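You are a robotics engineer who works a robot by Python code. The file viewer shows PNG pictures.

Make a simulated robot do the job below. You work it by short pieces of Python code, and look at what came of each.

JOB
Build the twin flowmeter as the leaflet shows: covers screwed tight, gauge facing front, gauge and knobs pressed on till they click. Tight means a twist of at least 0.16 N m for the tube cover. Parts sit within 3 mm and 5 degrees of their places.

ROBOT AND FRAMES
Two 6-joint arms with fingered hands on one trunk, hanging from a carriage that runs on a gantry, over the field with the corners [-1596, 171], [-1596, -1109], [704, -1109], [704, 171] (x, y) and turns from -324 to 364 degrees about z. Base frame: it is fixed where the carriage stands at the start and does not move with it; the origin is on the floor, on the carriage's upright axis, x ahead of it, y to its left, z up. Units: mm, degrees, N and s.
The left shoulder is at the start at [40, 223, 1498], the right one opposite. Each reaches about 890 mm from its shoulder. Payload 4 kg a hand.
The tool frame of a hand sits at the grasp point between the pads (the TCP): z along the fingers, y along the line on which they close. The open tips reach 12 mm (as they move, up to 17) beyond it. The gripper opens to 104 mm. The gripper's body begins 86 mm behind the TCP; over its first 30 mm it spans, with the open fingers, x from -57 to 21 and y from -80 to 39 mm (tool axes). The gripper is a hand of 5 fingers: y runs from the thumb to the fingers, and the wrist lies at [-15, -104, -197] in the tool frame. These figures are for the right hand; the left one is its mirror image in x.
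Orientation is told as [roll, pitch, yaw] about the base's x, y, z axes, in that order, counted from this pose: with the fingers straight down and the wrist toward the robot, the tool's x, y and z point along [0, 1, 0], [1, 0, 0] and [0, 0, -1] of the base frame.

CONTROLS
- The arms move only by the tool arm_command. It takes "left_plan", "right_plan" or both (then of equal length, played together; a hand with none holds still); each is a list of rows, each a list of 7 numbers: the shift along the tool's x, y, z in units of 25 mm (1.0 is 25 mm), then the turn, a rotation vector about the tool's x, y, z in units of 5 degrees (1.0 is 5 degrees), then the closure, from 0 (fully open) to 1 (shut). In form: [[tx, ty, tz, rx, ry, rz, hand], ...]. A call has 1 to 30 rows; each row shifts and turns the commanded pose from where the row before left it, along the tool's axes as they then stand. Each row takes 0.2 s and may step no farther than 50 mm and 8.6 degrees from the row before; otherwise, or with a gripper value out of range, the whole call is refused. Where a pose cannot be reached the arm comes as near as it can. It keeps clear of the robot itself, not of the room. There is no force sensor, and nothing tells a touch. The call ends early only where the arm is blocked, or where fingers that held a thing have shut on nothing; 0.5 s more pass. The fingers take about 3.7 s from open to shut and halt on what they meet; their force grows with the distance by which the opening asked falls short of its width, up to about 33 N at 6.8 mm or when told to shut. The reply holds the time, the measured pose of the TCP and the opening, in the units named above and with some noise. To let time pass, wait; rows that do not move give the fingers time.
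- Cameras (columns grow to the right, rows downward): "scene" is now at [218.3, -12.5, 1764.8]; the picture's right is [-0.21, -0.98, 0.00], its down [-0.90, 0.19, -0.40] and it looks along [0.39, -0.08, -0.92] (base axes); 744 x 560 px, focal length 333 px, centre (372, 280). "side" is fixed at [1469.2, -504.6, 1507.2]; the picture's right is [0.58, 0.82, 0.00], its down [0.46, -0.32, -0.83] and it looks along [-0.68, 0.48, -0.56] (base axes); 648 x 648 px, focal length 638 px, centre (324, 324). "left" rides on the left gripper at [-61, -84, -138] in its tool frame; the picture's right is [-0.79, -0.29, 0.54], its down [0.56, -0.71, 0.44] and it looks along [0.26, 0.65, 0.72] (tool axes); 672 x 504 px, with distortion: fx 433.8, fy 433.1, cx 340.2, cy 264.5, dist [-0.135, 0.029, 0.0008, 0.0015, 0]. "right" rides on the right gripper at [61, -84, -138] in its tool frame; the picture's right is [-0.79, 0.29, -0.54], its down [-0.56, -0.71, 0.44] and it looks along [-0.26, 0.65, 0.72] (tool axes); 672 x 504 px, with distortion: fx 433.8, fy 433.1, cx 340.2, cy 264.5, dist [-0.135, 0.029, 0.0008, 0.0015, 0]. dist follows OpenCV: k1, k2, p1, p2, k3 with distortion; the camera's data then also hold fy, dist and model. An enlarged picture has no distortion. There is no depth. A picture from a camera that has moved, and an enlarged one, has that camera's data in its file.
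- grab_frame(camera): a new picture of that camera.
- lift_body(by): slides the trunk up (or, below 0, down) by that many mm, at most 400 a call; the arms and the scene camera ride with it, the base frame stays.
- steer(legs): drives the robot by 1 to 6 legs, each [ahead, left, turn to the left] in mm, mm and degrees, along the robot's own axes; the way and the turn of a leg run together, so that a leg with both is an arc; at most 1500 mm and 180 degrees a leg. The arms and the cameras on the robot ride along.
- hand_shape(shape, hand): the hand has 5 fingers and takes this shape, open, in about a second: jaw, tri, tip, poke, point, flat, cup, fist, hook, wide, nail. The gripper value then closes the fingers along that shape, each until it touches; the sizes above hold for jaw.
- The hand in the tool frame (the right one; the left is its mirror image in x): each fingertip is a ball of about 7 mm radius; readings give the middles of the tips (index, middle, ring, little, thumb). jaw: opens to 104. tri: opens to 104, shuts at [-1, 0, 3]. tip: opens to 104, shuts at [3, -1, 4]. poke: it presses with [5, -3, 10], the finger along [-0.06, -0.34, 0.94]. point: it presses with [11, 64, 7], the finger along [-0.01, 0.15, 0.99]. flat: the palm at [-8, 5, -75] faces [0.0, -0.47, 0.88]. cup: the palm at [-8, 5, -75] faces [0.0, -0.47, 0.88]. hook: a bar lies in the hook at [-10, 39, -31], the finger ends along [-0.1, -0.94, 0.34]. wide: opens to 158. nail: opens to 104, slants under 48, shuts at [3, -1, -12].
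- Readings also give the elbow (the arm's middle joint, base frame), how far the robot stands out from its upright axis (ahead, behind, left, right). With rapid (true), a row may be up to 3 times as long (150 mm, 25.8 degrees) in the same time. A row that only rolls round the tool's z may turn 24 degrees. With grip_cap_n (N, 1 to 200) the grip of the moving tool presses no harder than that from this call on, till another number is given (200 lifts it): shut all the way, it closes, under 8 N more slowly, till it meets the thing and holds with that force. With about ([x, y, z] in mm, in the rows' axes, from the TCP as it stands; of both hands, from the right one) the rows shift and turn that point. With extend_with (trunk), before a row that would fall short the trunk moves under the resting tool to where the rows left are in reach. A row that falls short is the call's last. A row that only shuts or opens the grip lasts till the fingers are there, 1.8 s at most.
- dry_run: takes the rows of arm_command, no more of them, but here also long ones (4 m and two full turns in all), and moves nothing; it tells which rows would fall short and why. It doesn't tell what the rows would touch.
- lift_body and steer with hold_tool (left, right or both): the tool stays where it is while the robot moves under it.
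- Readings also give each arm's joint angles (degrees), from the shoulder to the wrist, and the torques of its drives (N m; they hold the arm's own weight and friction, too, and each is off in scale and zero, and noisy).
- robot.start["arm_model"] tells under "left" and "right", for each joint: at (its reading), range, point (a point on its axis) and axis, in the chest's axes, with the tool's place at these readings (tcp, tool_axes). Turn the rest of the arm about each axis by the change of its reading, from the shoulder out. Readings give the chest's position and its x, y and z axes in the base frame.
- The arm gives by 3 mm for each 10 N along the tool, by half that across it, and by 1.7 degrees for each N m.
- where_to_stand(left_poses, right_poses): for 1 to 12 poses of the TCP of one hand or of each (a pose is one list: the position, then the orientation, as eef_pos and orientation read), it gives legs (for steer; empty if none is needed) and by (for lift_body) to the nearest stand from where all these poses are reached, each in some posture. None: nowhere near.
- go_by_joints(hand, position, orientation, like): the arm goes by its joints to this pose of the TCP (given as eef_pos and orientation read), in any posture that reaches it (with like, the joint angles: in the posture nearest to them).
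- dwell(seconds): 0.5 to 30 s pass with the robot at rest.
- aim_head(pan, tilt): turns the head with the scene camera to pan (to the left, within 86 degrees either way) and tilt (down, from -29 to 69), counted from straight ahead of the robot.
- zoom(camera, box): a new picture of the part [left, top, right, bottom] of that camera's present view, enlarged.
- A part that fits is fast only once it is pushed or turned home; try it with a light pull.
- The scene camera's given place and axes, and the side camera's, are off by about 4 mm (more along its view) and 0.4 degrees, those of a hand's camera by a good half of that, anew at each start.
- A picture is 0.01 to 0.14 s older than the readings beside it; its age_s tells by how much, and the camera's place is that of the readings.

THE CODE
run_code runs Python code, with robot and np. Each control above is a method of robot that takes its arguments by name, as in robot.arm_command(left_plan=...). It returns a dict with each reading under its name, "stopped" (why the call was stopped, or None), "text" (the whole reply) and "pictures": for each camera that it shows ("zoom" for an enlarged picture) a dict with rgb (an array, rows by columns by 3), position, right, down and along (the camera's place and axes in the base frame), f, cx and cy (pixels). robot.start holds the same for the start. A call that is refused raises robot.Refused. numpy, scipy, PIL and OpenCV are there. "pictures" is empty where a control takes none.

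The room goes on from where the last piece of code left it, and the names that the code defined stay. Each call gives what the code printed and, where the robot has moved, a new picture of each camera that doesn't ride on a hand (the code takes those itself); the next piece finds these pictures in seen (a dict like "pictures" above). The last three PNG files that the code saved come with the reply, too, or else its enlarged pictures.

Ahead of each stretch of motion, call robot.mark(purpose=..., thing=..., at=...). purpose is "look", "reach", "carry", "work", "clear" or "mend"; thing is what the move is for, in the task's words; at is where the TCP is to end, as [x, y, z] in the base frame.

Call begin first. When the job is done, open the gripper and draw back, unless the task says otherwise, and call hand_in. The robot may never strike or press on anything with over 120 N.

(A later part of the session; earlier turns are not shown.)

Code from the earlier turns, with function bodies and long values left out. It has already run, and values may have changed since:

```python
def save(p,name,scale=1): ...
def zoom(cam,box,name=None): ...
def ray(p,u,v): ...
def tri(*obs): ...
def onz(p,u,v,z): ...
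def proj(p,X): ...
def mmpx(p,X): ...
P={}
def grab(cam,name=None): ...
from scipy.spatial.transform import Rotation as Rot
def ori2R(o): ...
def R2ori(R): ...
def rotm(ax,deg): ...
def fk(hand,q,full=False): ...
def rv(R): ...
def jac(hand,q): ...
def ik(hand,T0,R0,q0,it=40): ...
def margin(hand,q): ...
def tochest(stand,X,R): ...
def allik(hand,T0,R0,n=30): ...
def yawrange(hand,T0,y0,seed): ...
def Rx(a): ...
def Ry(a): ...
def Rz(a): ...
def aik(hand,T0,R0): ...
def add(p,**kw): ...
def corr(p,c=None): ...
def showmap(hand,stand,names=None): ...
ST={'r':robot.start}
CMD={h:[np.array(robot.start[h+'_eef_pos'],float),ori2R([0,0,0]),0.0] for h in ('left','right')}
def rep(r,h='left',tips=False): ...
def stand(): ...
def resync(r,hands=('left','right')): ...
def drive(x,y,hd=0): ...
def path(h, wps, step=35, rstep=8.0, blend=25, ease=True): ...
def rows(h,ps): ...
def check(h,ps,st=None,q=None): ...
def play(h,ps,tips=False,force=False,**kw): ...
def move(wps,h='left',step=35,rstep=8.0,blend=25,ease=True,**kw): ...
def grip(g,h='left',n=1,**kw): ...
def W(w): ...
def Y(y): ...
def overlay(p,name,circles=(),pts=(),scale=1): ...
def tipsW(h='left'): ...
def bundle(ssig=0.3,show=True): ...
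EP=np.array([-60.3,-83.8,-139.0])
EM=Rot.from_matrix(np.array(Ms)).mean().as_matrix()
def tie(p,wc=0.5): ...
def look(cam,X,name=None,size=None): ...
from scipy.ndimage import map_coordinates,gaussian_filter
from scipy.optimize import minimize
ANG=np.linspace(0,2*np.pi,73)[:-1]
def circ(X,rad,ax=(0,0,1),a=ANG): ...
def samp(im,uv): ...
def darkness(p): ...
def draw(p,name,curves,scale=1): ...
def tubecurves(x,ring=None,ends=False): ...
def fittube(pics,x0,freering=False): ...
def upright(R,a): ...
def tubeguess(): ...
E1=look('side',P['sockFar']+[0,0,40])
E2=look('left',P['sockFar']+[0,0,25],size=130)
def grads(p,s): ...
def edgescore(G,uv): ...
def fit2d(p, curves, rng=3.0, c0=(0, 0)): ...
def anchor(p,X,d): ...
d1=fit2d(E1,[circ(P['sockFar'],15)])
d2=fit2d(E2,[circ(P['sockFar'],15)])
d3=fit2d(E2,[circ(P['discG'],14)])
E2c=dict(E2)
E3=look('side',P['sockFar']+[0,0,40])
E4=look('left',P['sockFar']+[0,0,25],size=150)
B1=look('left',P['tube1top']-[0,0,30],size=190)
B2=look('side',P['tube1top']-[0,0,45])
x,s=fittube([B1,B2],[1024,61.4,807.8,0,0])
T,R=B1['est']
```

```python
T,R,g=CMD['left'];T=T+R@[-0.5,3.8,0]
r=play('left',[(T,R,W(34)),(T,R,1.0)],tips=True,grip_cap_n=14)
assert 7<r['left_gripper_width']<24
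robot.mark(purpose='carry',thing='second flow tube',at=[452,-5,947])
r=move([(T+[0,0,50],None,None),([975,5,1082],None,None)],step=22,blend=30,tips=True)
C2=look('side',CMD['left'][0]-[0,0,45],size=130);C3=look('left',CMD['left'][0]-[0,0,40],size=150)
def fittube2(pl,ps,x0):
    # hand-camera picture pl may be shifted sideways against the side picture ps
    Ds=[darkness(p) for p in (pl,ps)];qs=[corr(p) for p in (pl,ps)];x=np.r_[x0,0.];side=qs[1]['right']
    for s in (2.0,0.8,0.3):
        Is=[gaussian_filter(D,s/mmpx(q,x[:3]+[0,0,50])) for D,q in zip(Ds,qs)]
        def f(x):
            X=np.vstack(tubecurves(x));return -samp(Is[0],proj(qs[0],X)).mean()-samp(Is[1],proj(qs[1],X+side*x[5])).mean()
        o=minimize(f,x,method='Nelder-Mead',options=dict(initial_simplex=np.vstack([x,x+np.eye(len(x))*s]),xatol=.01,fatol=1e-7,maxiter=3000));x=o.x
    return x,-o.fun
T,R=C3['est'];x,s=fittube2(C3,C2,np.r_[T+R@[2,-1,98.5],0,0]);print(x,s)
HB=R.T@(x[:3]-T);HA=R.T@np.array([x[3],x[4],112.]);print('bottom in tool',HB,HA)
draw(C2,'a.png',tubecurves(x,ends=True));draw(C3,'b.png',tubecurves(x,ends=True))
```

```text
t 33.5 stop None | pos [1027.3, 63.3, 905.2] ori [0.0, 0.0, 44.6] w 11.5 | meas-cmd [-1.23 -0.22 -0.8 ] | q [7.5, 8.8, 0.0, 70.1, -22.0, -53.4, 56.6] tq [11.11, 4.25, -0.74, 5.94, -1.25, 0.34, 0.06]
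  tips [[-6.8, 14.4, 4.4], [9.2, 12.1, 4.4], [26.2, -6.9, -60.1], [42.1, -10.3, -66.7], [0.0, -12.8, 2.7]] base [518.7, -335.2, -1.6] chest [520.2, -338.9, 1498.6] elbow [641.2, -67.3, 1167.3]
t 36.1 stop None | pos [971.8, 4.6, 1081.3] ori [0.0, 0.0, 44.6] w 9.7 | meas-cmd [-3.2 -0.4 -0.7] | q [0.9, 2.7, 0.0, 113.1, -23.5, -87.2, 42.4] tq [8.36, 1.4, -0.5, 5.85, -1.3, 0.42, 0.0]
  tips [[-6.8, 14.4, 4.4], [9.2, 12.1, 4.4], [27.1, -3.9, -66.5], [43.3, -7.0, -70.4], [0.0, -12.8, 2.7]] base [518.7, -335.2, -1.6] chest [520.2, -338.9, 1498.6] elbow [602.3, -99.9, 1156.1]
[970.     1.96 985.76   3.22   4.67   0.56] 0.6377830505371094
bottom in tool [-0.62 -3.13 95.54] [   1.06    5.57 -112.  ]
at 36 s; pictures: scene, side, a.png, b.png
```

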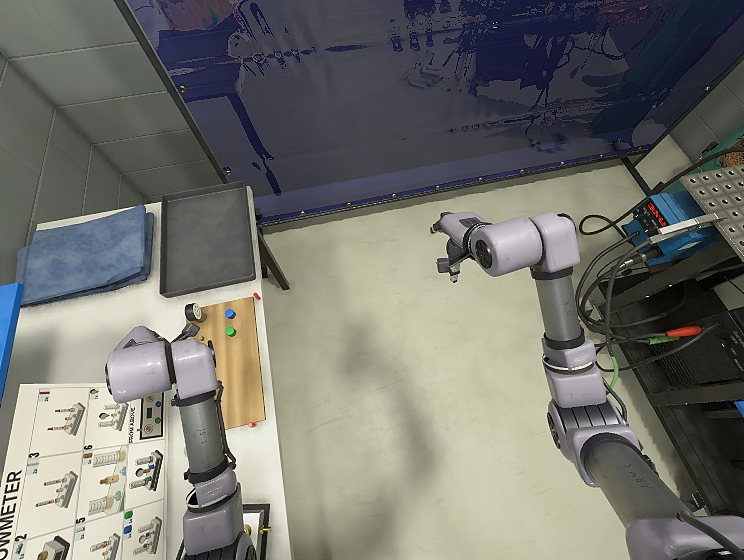

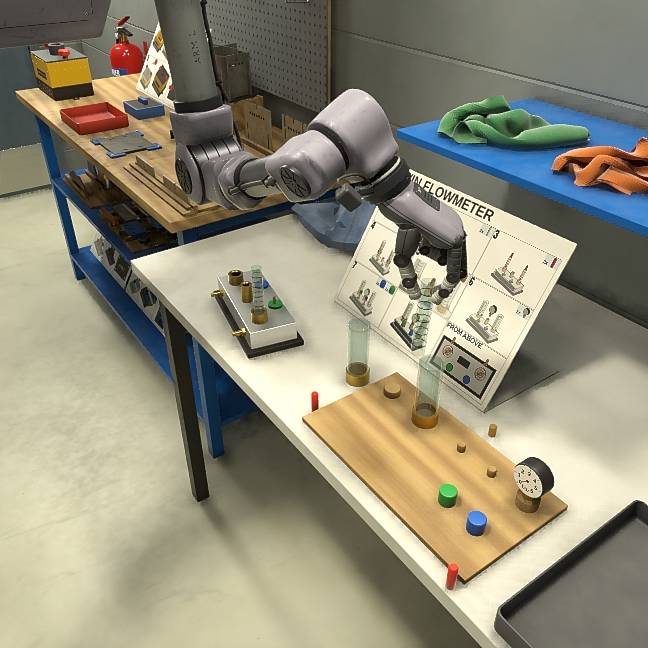

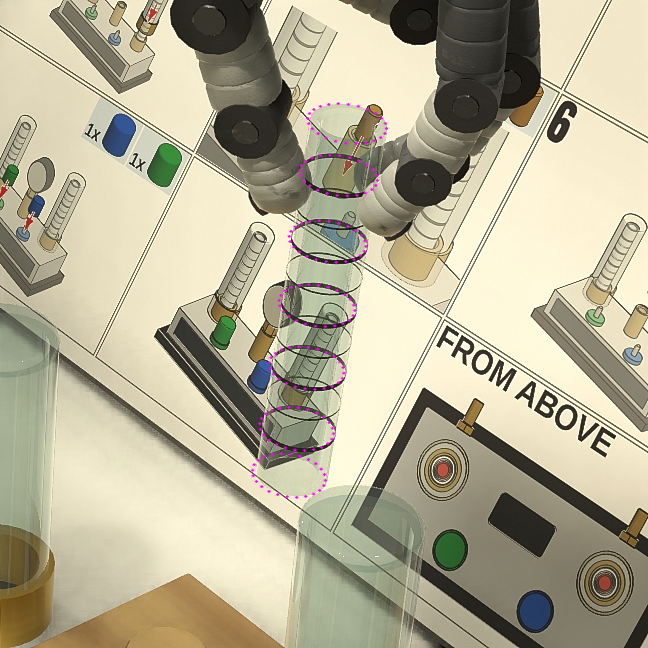

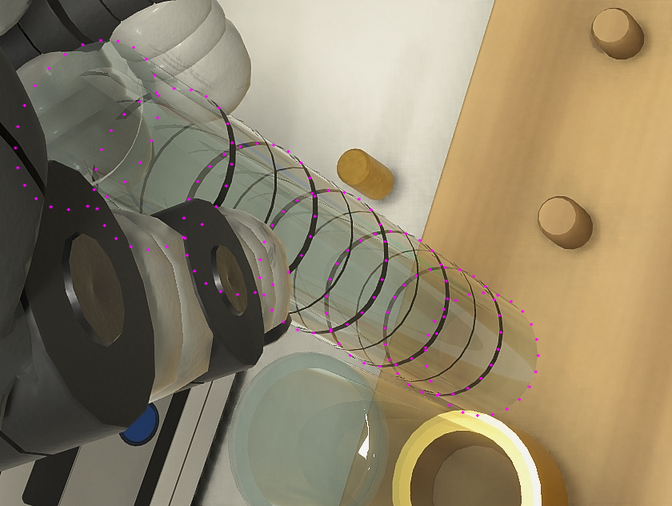

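```python
def measured(h='left'):
    r=ST['r'];p=grab(h);Rm=ori2R(r[h+'_orientation']);Tm=np.array(r[h+'_eef_pos'],float)
    if h!='left': return Tm,Rm
    Rc=np.array([p['right'],p['down'],p['along']]).T@EM.T
    R=Rot.from_matrix(np.array([Rm,Rc])).mean().as_matrix()
    return (Tm+p['position']-R@EP)/2,R
def filt(h='left',k=0.45):
    T,R=measured(h);CMD[h][0]=CMD[h][0]+k*(T-CMD[h][0])
    d=rv(R@CMD[h][1].T)*[k/2,k/2,k];CMD[h][1]=Rot.from_rotvec(d).as_matrix()@CMD[h][1]
def resync(r,hands=('left','right')):
    ST['r']=r
    for h in hands:
        T,Rm=measured(h);d=rv(Rm@CMD[h][1].T);z=CMD[h][0][2]
        CMD[h][1]=rotm([0,0,1],np.degrees(d[2]))@CMD[h][1];CMD[h][0]=T
        if abs(z-T[2])<3: CMD[h][0][2]=0.7*z+0.3*T[2]
def fmove(wps,h='left',**kw):
    r=move(wps,h,**kw);filt(h);return r
r=drive(stand()[0]-520,-345)
R=upright(Y(45),HA);T=P['sockNear']+[0,0,9]-R@HB;print(T,R2ori(R))
r=fmove([(T+[0,0,45],R,None),(T,R,None)],step=20,tips=True)
def tubeview(S,x0=None,size=140):
    E1=look('side',S+[0,0,40]);E2=look('left',S+[0,0,25],size=size)
    print('anchor',anchor(E2,S,fit2d(E2,[circ(S,15)],4)))
    x,s=fittube([E1,E2],tubeguess() if x0 is None else x0);print(x,s,x[:3]-S)
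    for p,n in ((E1,'a.png'),(E2,'b.png')): draw(p,n,tubecurves(x,ends=True)+[circ(S,15)])
    return x
x=tubeview(P['sockNear'])
```

```text
t 39.4 stop None | pos [444.7, 4.6, 1080.5] ori [0.0, -0.1, 46.0] w 9.7 | meas-cmd [-0.75  0.67 -1.09] | q [1.0, 2.7, 0.0, 113.1, -23.4, -87.3, 42.3] tq [8.87, 1.77, -0.54, 5.76, -1.27, 0.5, 0.04]
  tips [[-6.8, 14.4, 4.4], [9.2, 12.1, 4.4], [27.1, -3.9, -66.5], [43.3, -7.0, -70.4], [0.0, -12.8, 2.7]] base [2.4, -351.7, -0.2] chest [0.4, -351.2, 1497.8] elbow [79.5, -112.2, 1155.8]
[451.06  -6.31 973.05] [ 0.54 -2.84 44.99]
t 41.2 stop None | pos [450.8, -6.6, 972.1] ori [0.5, -3.0, 45.2] w 10.4 | meas-cmd [-0.26 -0.29 -0.95] | q [-3.4, -0.3, 0.0, 95.1, -31.1, -65.0, 51.8] tq [8.42, 0.91, -0.72, 5.89, -1.39, 0.49, 0.1]
  tips [[-7.7, 13.4, 4.1], [9.2, 12.1, 4.4], [27.1, -3.9, -66.5], [43.3, -7.0, -70.4], [0.0, -12.8, 2.7]] base [2.0, -351.7, -0.2] chest [0.0, -351.1, 1497.8] elbow [53.1, -130.6, 1152.2]
anchor [-1.03 -0.75  0.  ]
[450.91  -4.39 876.5   -0.55  -1.32] 0.6187730431556702 [-1.08  0.58  8.03]
at 41 s; pictures: scene, side, a.png, b.png
```

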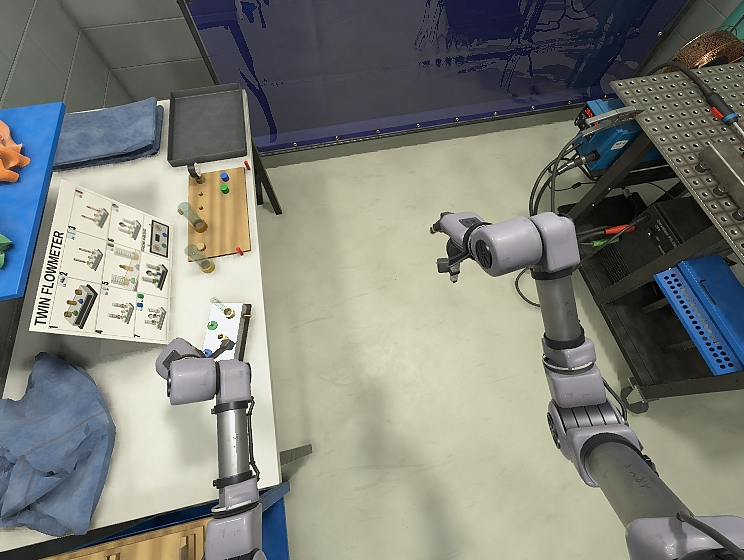

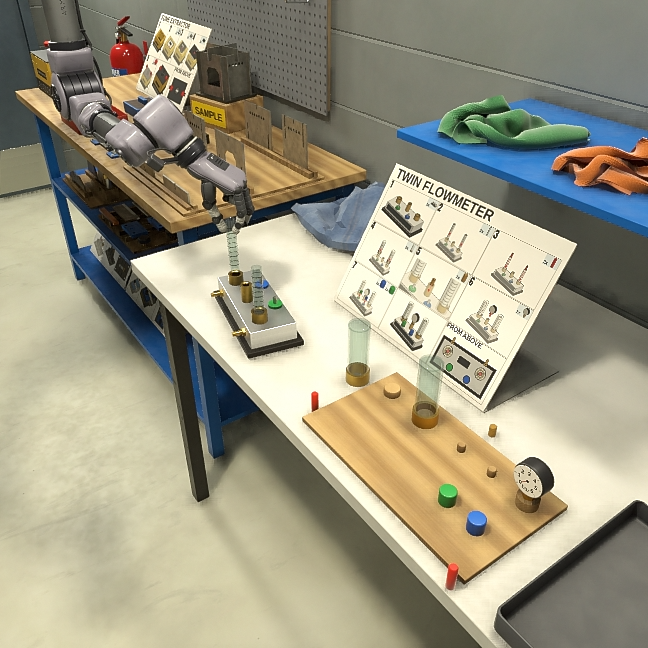

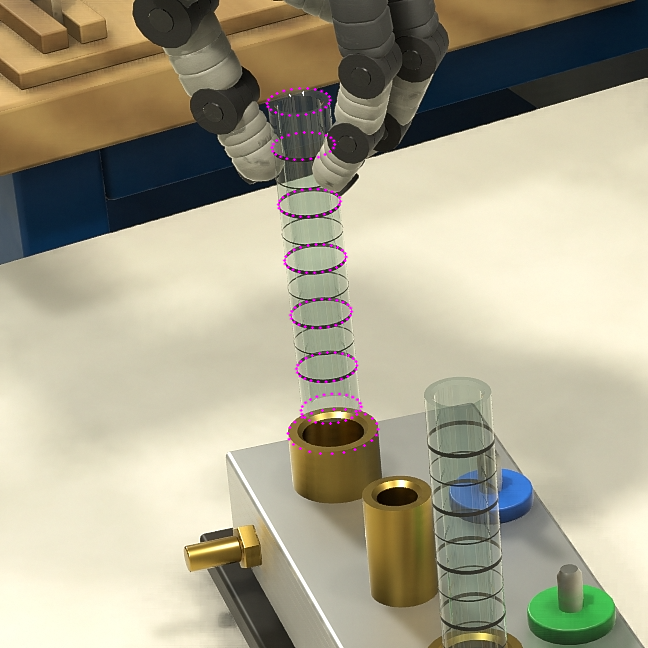

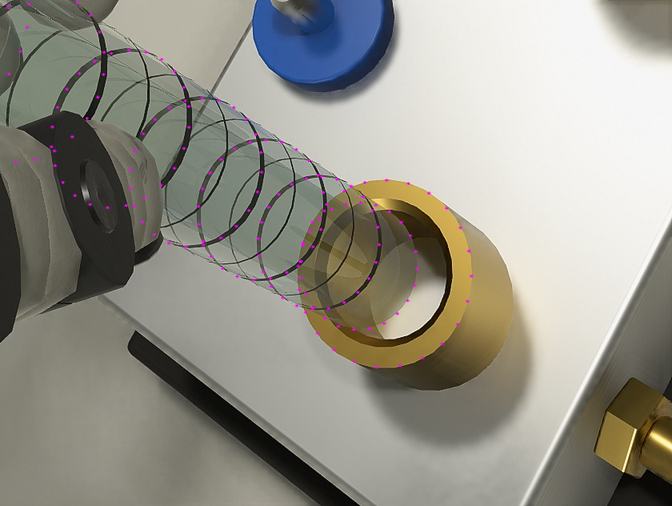

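```python
T=CMD['left'][0]+[1.2,-0.3,0]
r=move([(T-[0,0,4],None,None),(T-[0,0,28.5],None,None)],step=5,blend=2,tips=True)
x=tubeview(P['sockNear'],np.r_[P['sockNear']-[0,0,19.7],0,0],150)
```

```text
t 43.0 stop None | pos [451.7, -4.7, 945.4] ori [0.5, -3.0, 45.2] w 10.4 | meas-cmd [-0.31  1.88  1.08] | q [-3.0, -0.2, 0.0, 89.5, -32.3, -60.5, 54.9] tq [8.33, 1.56, -0.49, 5.9, -1.21, 0.47, 0.09]
  tips [[-7.7, 13.4, 4.1], [9.2, 12.1, 4.4], [27.1, -3.9, -66.5], [43.3, -7.0, -70.4], [0.0, -12.8, 2.7]] base [2.0, -351.7, -0.2] chest [0.0, -351.2, 1497.8] elbow [52.8, -127.1, 1154.0]
anchor [ 0.11 -2.88  0.  ]
[452.33  -5.06 849.77   0.12  -1.21] 0.5766717791557312 [  0.33  -0.09 -18.7 ]
at 43 s; pictures: scene, side, a.png, b.png
```

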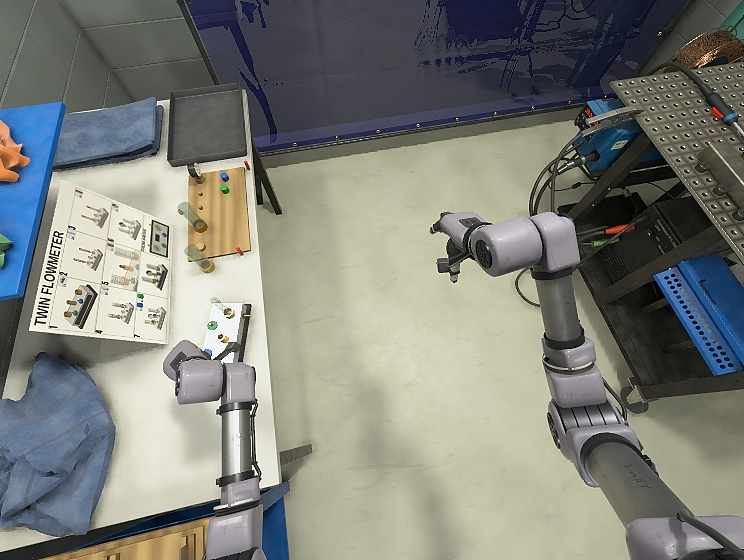

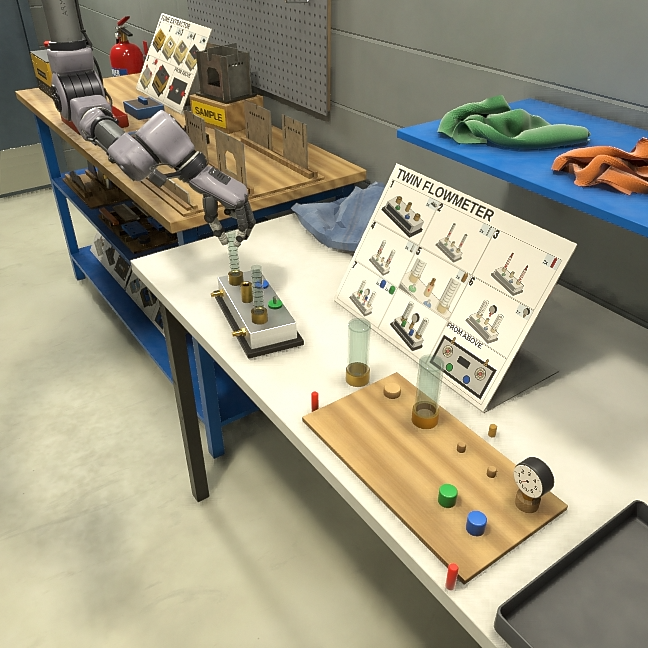

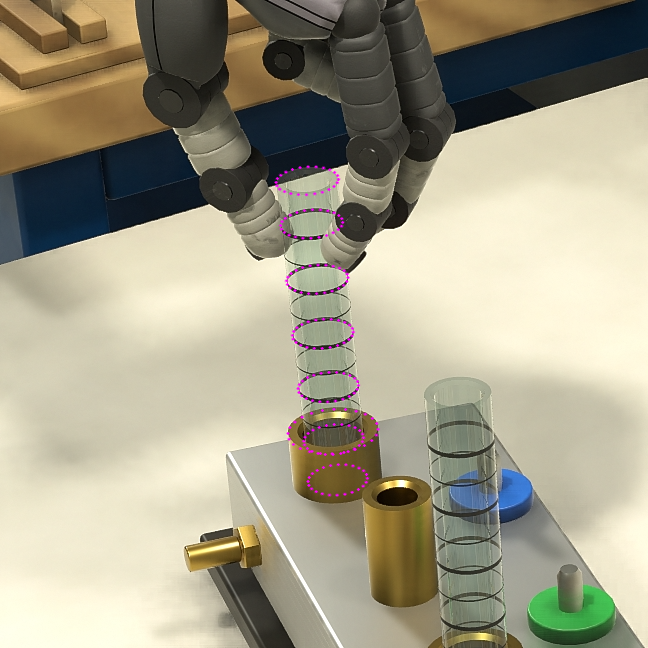

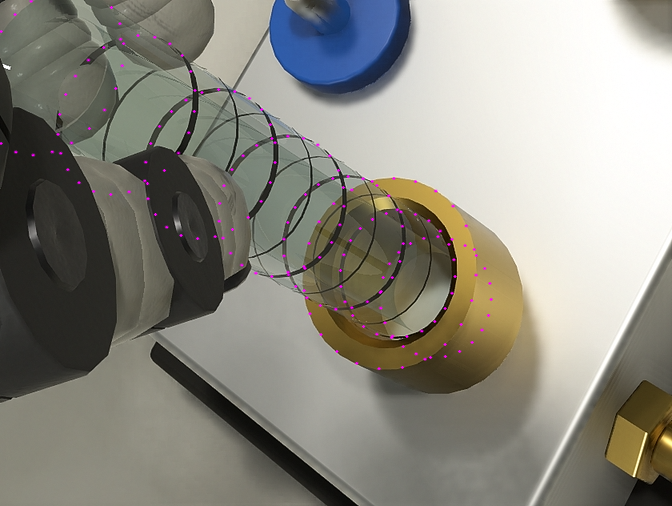

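```python
robot.mark(purpose='clear',thing='second flow tube',at=[465,-55,1005])
r=grip(W(44))
T=CMD['left'][0]
r=fmove([(T+[0,0,45],None,None),([465,-55,1005],Y(45),None)],step=24)
robot.mark(purpose='reach',thing='float',at=[817,-62,833])
r=drive(stand()[0]+355,-350)
r=rep(robot.hand_shape(shape='tip',hand='left'),tips=True);CMD['left'][2]=0.0;filt()
R=Y(45);T=np.r_[P['float1'][:2]+[0.3,1.0],833]-R@[-3,-0.5,0]
r=fmove([(T+[0,0,60],R,W(36)),(T,R,W(36))],step=22,tips=True,grip_cap_n=10)
B1=look('left',P['float1']-[0,0,10],size=150);B2=look('side',P['float1'])
d=fit2d(B1,[circ(P['float1'],5)],4);print(d)
T,R=B1['est'];uv=proj(corr(B1),P['float1'])+d;X=onz(corr(B1),*uv,P['float1'][2]);print(X,'in tool',R.T@(X-T))
overlay(B1,'a.png',[(X,5),(X-[0,0,1],6),(X*[1,1,0]+[0,0,799.8],5)],tipsW());overlay(B2,'b.png',[(X,5)],tipsW())
```

```text
t 44.6 stop None | pos [451.7, -4.7, 945.5] ori [0.5, -3.0, 45.2] w 42.5 | meas-cmd [-0.31  1.88  1.18] | q [-3.0, -0.2, 0.0, 89.5, -32.3, -60.6, 54.9] tq [7.8, 1.23, -0.59, 5.91, -1.32, 0.39, 0.05]
  tips [[-7.5, 28.9, 3.3], [9.7, 28.8, 3.9], [26.3, -7.8, -56.6], [42.0, -9.1, -62.6], [-0.1, -30.4, 1.9]] base [2.0, -351.7, -0.2] chest [0.0, -351.2, 1497.8] elbow [52.8, -127.1, 1154.0]
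t 46.3 stop None | pos [464.0, -56.6, 1004.8] ori [0.1, 0.0, 44.9] w 42.3 | meas-cmd [-1.  -1.6 -0.2] | q [0.8, -7.9, 0.0, 98.0, -34.2, -72.1, 46.2] tq [9.17, -1.61, -0.38, 5.7, -1.32, 0.34, 0.02]
t 48.8 stop None | pos [819.8, -52.7, 1005.3] ori [0.1, -0.1, 45.0] w 42.3 | meas-cmd [ 0.17 -0.23  0.37] | q [0.7, -7.8, 0.0, 98.0, -34.1, -72.1, 46.2] tq [9.34, -1.01, -0.6, 5.86, -1.26, 0.45, 0.04]
  tips [[-7.5, 28.9, 3.3], [9.7, 28.8, 3.9], [26.3, -7.8, -56.6], [42.0, -9.1, -62.6], [-0.1, -30.4, 1.9]] base [356.5, -351.9, -0.1] chest [356.2, -349.7, 1498.2] elbow [430.4, -175.6, 1156.1]
t 49.7 stop None | pos [820.2, -52.8, 1005.2] ori [0.1, -0.1, 45.0] w 94.4 | meas-cmd [ 0.57 -0.33  0.27] | q [0.7, -7.8, 0.0, 98.0, -34.1, -72.1, 46.2] tq [9.13, -1.31, -0.58, 5.94, -1.26, 0.45, 0.03]
  tips [[-10.4, 56.5, 3.0], [9.8, -3.7, -42.9], [26.3, -7.8, -56.6], [42.0, -9.1, -62.6], [-0.3, -59.6, 1.4]] base [357.0, -351.9, -0.1] chest [356.6, -349.7, 1498.2] elbow [430.4, -175.6, 1156.1]
t 52.1 stop None | pos [817.2, -62.6, 832.9] ori [0.2, 0.0, 45.1] w 34.8 | meas-cmd [ 0.99 -2.03 -0.1 ] | q [3.8, -4.8, 0.0, 59.6, -45.4, -44.2, 72.4] tq [8.97, -0.31, -0.66, 5.52, -1.1, 0.22, 0.02]
  tips [[-7.9, 23.7, 5.2], [10.8, -4.3, -46.7], [26.9, -8.0, -55.0], [42.2, -9.8, -61.7], [-0.2, -26.0, 2.7]] base [357.0, -351.9, -0.1] chest [356.6, -349.7, 1498.2] elbow [450.9, -155.5, 1158.1]
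[  1.01 -20.44]
[819.93 -63.15 838.51] in tool [-2.31  1.54 -5.62]
at 52 s; pictures: scene, side, a.png, b.png
```

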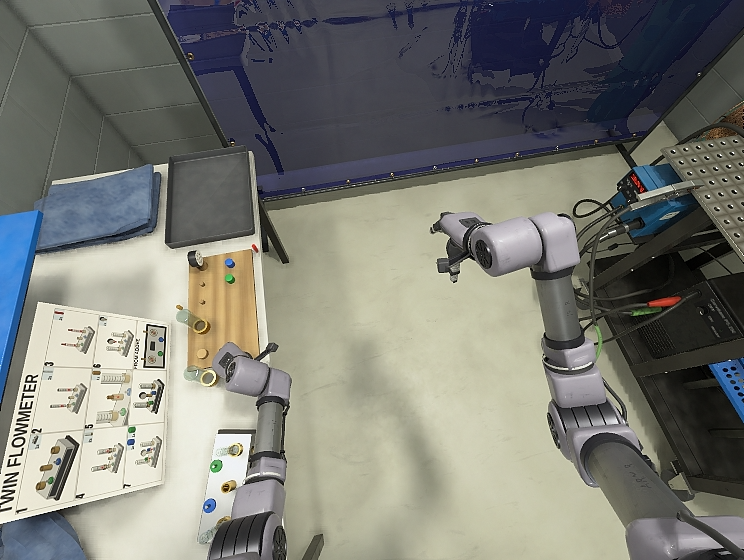

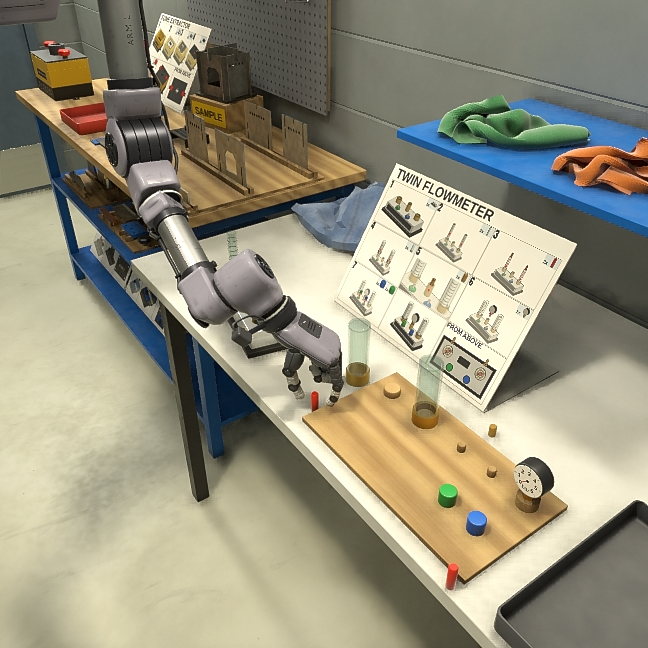

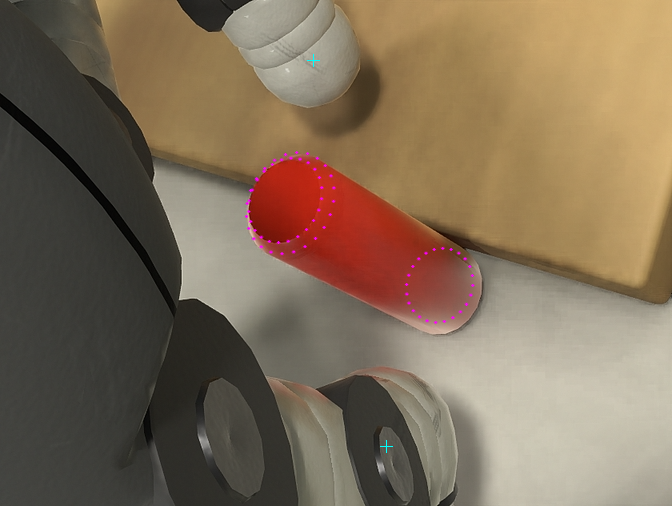

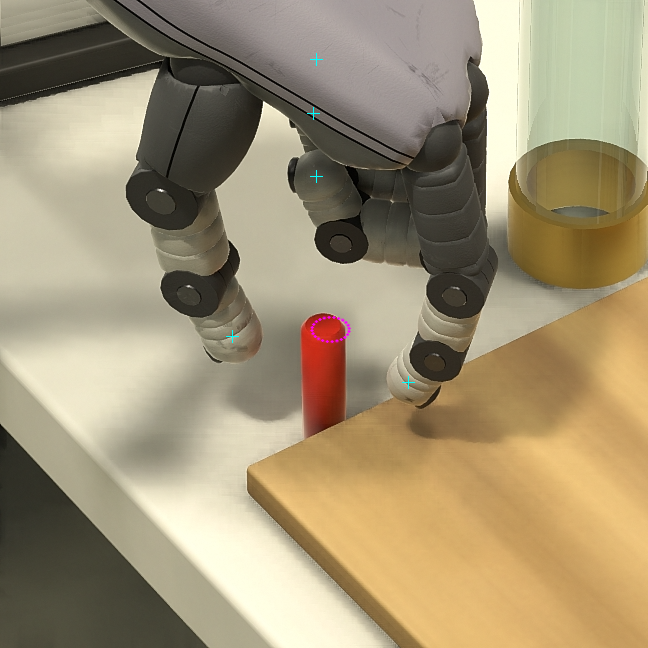

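```python
T,R,g=CMD['left'];T=T+R@[1.0,2.4,0]
r=play('left',[(T,R,W(28)),(T,R,1.0)],tips=True,grip_cap_n=10)
B1=look('left',P['float1']-[0,0,10],'a.png',size=150);B2=look('side',P['float1'],'b.png')
```

```text
t 54.4 stop None | pos [818.2, -59.5, 833.5] ori [0.1, -0.1, 45.0] w 7.4 | meas-cmd [ 0.52 -0.81  0.84] | q [3.9, -4.6, 0.0, 59.7, -45.0, -44.2, 72.1] tq [9.25, -0.74, -0.5, 5.27, -1.1, 0.16, 0.07]
  tips [[-6.6, 9.0, 4.3], [9.6, -4.2, -53.2], [26.3, -5.9, -60.8], [41.4, -10.0, -65.9], [2.1, -10.9, 2.1]] base [357.0, -351.9, -0.1] chest [356.6, -349.7, 1498.2] elbow [449.2, -155.2, 1160.0]
at 54 s; pictures: scene, side, a.png, b.png
```

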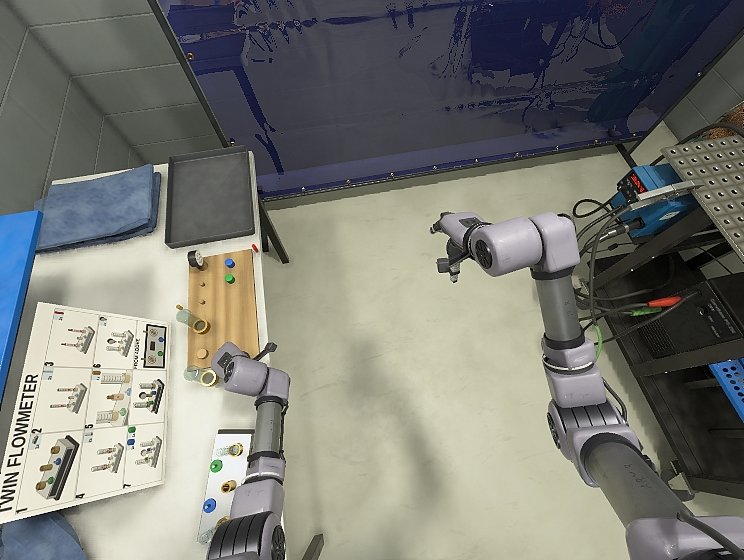

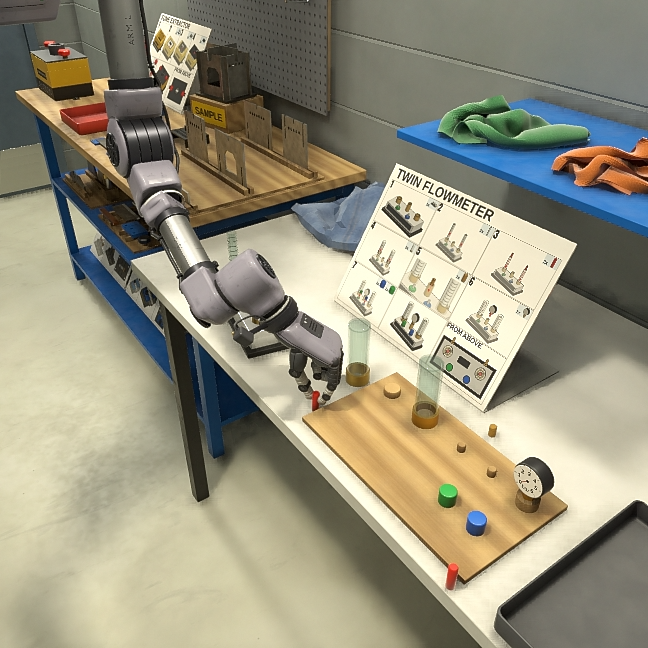

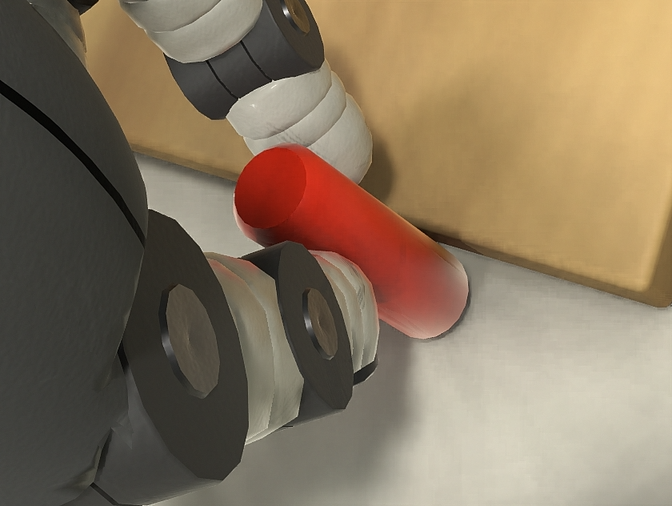

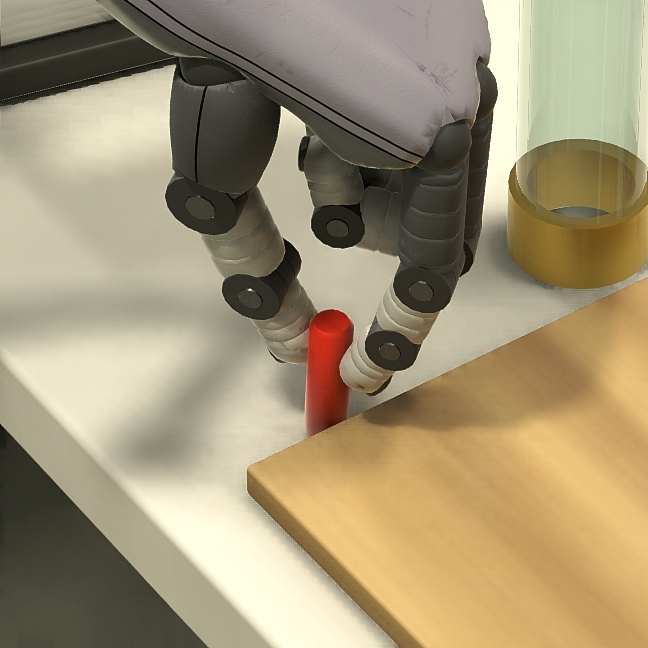

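```python
robot.mark(purpose='carry',thing='float',at=[597,-35,980])
T=CMD['left'][0]
r=fmove([(T+[-1,0,35],None,None),([T[0]+10,-38,1018],None,None)],step=22,tips=True)
def cylcurves(q,x,rad,L,ch=0.8,top=True):
    ax=np.array([x[3],x[4],L]);ax/=np.linalg.norm(ax);b=x[:3]
    e1=q['position']-b;e1-=ax*(e1@ax);dist=np.linalg.norm(e1);e1/=dist;e2=np.cross(ax,e1);al=np.arccos(min(rad/dist,1))
    pt=lambda h,rr,a:b+np.outer(h+0*a,ax)+rr*(np.outer(np.cos(a),e1)+np.outer(np.sin(a),e2))
    hs=np.linspace(ch,L-ch,45);o=np.ones(45)
    cs=[pt(hs,rad,al*o),pt(hs,rad,-al*o),pt(ch,rad,np.linspace(-al,al,45))]
    if top: cs.append(pt(L,rad-ch,ANG))
    return cs
def fitcyl(pics,x0,rad,L,ch=0.8,slide=False,scales=(1.2,0.6,0.25),tilt=True):
    qs=[corr(p) for p in pics];x=np.r_[x0[:5],0.]
    idx=[0,1,2]+([3,4] if tilt else [])+([5] if slide else [])
    for s in scales:
        Gs=[grads(p,max(s/mmpx(q,x[:3]),1)) for p,q in zip(pics,qs)]
        def f(y):
            z=x.copy();z[idx]=y;tot=0
            for p,q,G in zip(pics,qs,Gs):
                sh=q['right']*z[5] if p['cam']=='side' else 0
                tot+=sum(edgescore(G,proj(q,c+sh)) for c in cylcurves(q,z,rad,L,ch))
            return -tot
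        o=minimize(f,x[idx],method='Nelder-Mead',options=dict(initial_simplex=np.vstack([x[idx],x[idx]+np.eye(len(idx))*s]),xatol=.02,fatol=1e-4,maxiter=800));x[idx]=o.x
    return x,-o.fun
FL=38.7
C2=look('side',CMD['left'][0]-[0,0,15]);C3=look('left',CMD['left'][0]-[0,0,15],size=130)
T,R=C3['est'];x,s=fitcyl([C3,C2],np.r_[T+R@[-3.3,-1,33],1,1],6,FL,slide=True);print(x,s)
HB=R.T@(x[:3]-T);HA=R.T@np.array([x[3],x[4],FL]);print('bottom in tool',HB,HA)
draw(C2,'a.png',cylcurves(corr(C2),x+np.r_[corr(C2)['right']*x[5],0,0,0],6,FL));draw(C3,'b.png',cylcurves(corr(C3),x,6,FL))
```

```text
t 56.8 stop None | pos [827.1, -37.6, 1017.4] ori [0.1, -0.1, 45.0] w 8.7 | meas-cmd [-0.58  0.4  -0.6 ] | q [2.1, -5.1, 0.0, 99.2, -31.2, -74.5, 45.3] tq [9.93, -0.5, -0.35, 5.79, -1.31, 0.38, 0.04]
  tips [[-6.6, 9.0, 4.3], [10.6, -3.0, -57.9], [27.6, -4.5, -66.2], [42.7, -6.8, -69.1], [-0.9, -11.2, 1.9]] base [357.0, -351.9, -0.1] chest [356.6, -349.7, 1498.2] elbow [439.7, -159.0, 1153.6]
[828.02 -42.5  986.83   2.45   1.63  -0.47] 45.77474233092984
bottom in tool [-3.99 -3.12 30.6 ] [ -0.53   2.93 -38.7 ]
at 57 s; pictures: scene, side, a.png, b.png
```

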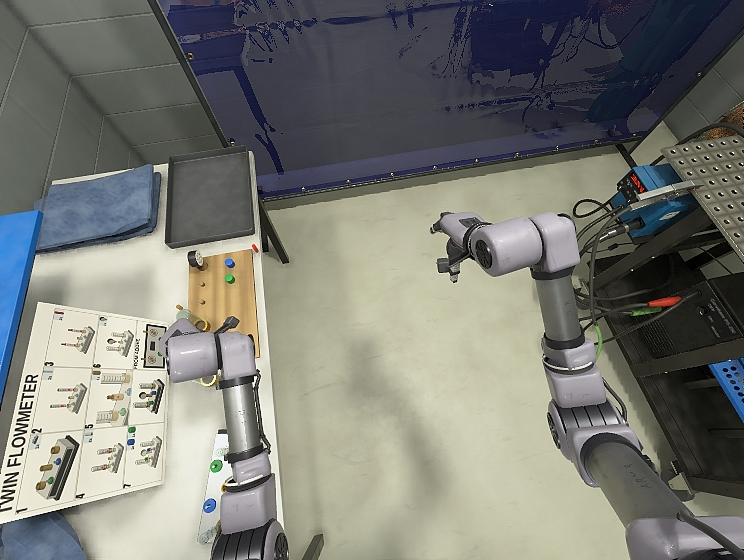

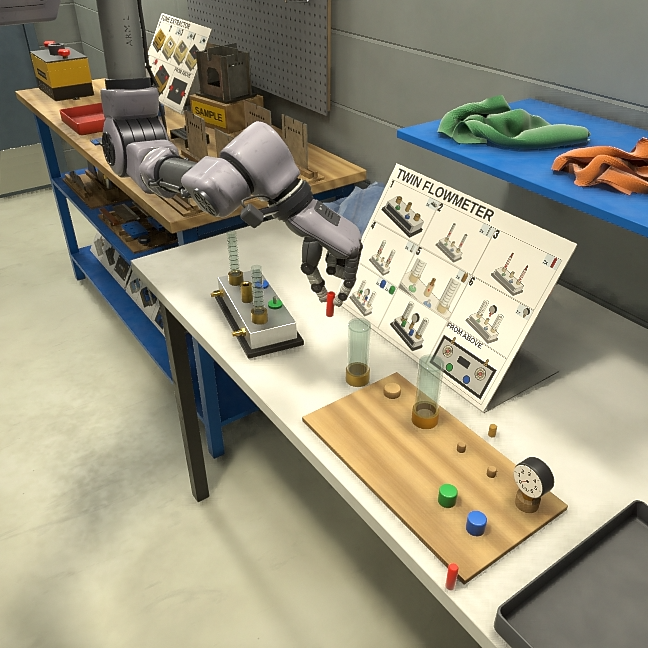

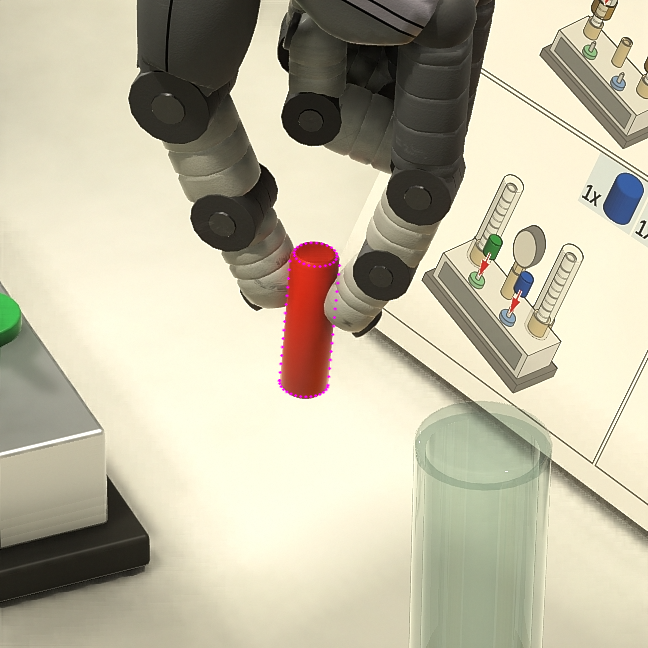

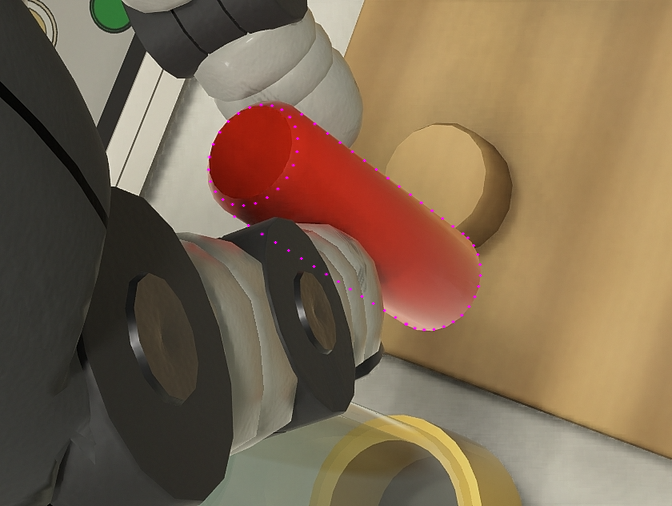

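```python
r=drive(stand()[0]-226,-350)
TT=np.r_[P['sockFar'][:2],961.2]
R=upright(Y(45),HA);T=TT+[0.3,1.2,6]-R@HB;print(T,R2ori(R))
r=fmove([(T,R,None)],step=10,tips=True)
def floatview(S):
    TT=np.r_[S[:2],961.2]
    E1=look('side',TT-[0,0,20]);E2=look('left',TT-[0,0,10],size=150)
    print('anchor',anchor(E2,S,fit2d(E2,[circ(S,15)],4)))
    xt,s=fittube([E1,E2],np.r_[S[:2],849.2,0,0]);top=xt[:3]+[xt[3],xt[4],112];print('tube',xt,s,'top',top)
    T,R=E2['est'];T=E2['position']-R@EP
    x,s=fitcyl([E2,E1],np.r_[T+R@HB,(R@HA)[:2]],6,FL,scales=(0.8,0.3));print('float',x,s,'off',x[:3]-top)
    for p,n in ((E1,'a.png'),(E2,'b.png')): draw(p,n,tubecurves(xt,ends=True)+[circ(S,15),circ(top,7)]+cylcurves(corr(p),x,6,FL),scale=1.4)
    return x,top
x,top=floatview(P['sockFar'])
```

```text
t 58.8 stop None | pos [603.5, -38.9, 1016.7] ori [0.1, -0.1, 44.8] w 8.7 | meas-cmd [ 0.5   0.15 -0.42] | q [2.1, -5.1, 0.0, 99.1, -31.2, -74.5, 45.3] tq [9.08, -0.28, -0.69, 5.88, -1.33, 0.48, 0.04]
  tips [[-6.6, 9.0, 4.3], [10.6, -3.0, -57.9], [27.6, -4.5, -66.2], [42.7, -6.8, -69.1], [-0.9, -11.2, 1.9]] base [127.0, -352.2, -0.3] chest [131.2, -351.2, 1498.7] elbow [213.9, -155.3, 1156.0]
[596.3  -31.75 997.89] [-0.78 -4.33 45.03]
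t 60.0 stop None | pos [595.6, -30.5, 997.4] ori [-0.6, -4.2, 44.8] w 8.7 | meas-cmd [-0.7   1.25 -0.49] | q [-1.7, -4.7, 0.0, 97.4, -34.5, -66.6, 49.6] tq [8.75, -0.77, -0.53, 6.16, -1.3, 0.45, 0.02]
  tips [[-6.6, 9.0, 4.3], [10.6, -3.0, -57.9], [27.6, -4.5, -66.2], [42.7, -6.8, -69.1], [-0.9, -11.2, 1.9]] base [129.7, -349.2, -0.5] chest [130.7, -351.2, 1498.7] elbow [190.5, -155.7, 1157.6]
anchor [-1.48 -1.48  0.  ]
tube [598.76 -36.79 848.79   0.28   0.07] 0.5779125690460205 top [599.04 -36.71 960.79]
float [596.79 -35.79 966.32   0.19   0.17   0.  ] 45.34397929900527 off [-2.25  0.92  5.53]
at 60 s; pictures: scene, side, a.png, b.png
```

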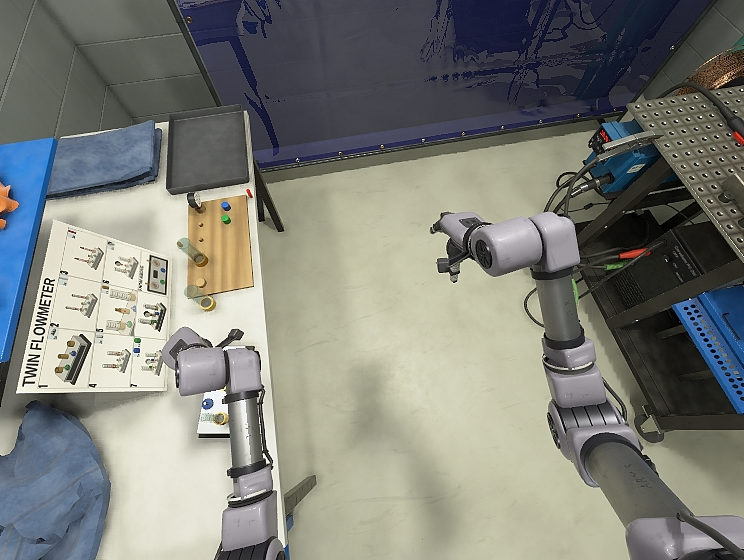

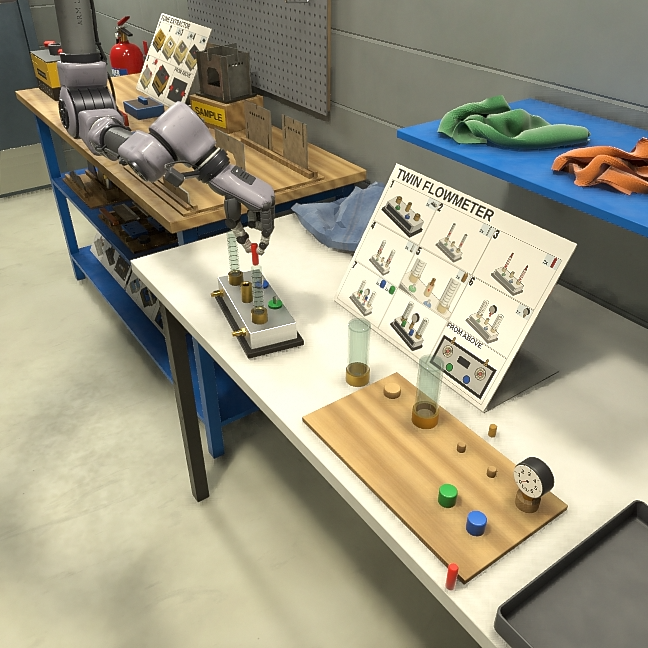

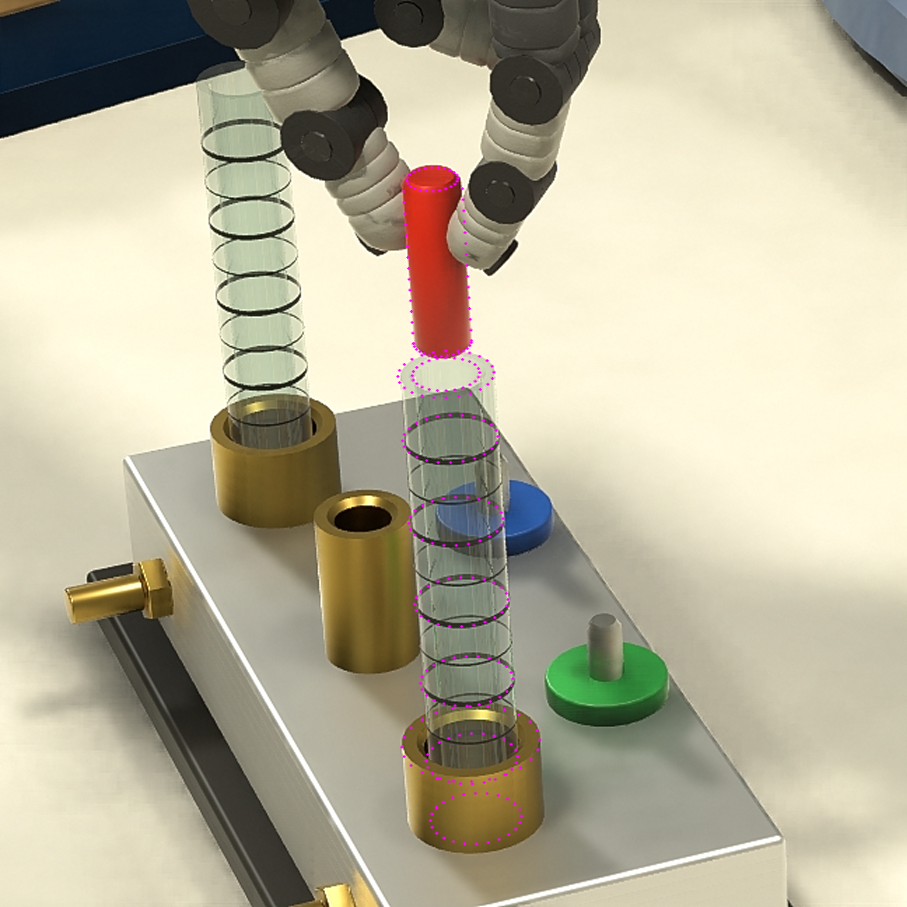

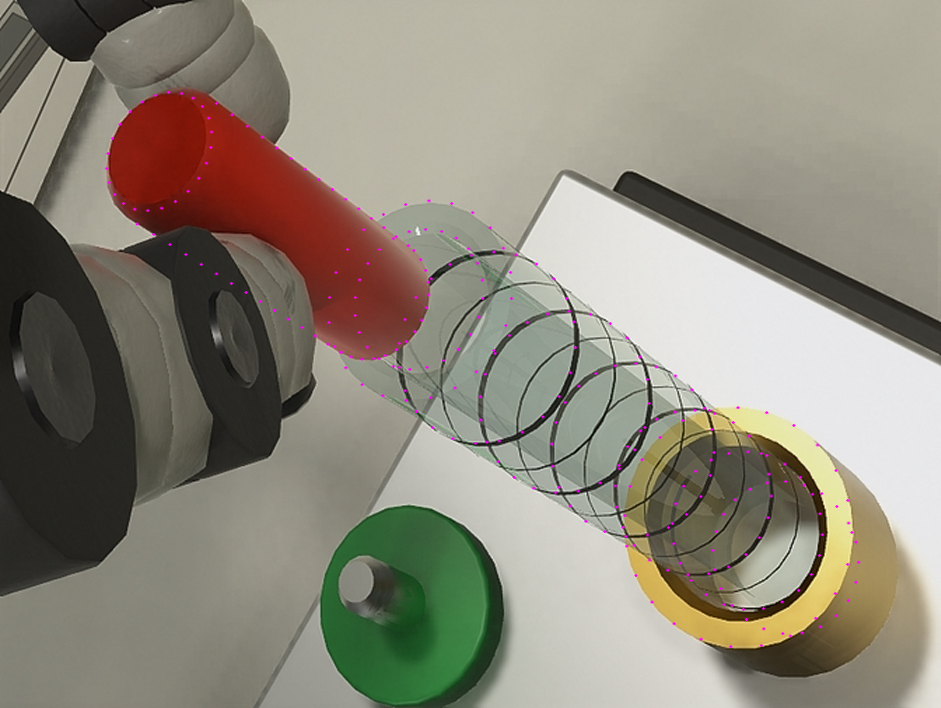

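```python
T=CMD['left'][0]+[2.25,-0.9,0]
r=move([(T-[0,0,1.5],None,None),(T-[0,0,20.5],None,None)],step=3.5,blend=1,tips=True)
x,top=floatview(P['sockFar'])
```

```text
t 61.9 stop None | pos [597.2, -32.5, 977.2] ori [-0.6, -4.2, 44.8] w 8.7 | meas-cmd [-0.99 -0.25  0.25] | q [-1.5, -4.4, 0.0, 93.3, -35.3, -63.3, 52.1] tq [8.46, -0.71, -0.55, 5.86, -1.35, 0.53, 0.09]
  tips [[-6.6, 9.0, 4.3], [10.6, -3.0, -57.9], [27.6, -4.5, -66.2], [42.7, -6.8, -69.1], [-0.9, -11.2, 1.9]] base [129.7, -349.2, -0.5] chest [130.7, -351.2, 1498.7] elbow [193.2, -152.6, 1156.4]
anchor [-0.47 -0.82  0.  ]
tube [598.78 -36.77 848.82   0.34   0.06] 0.5492311120033264 top [599.11 -36.71 960.82]
float [599.74 -36.62 946.09   0.22   0.47   0.  ] 38.81945848993269 off [  0.63   0.09 -14.73]
at 62 s; pictures: scene, side, a.png, b.png
```

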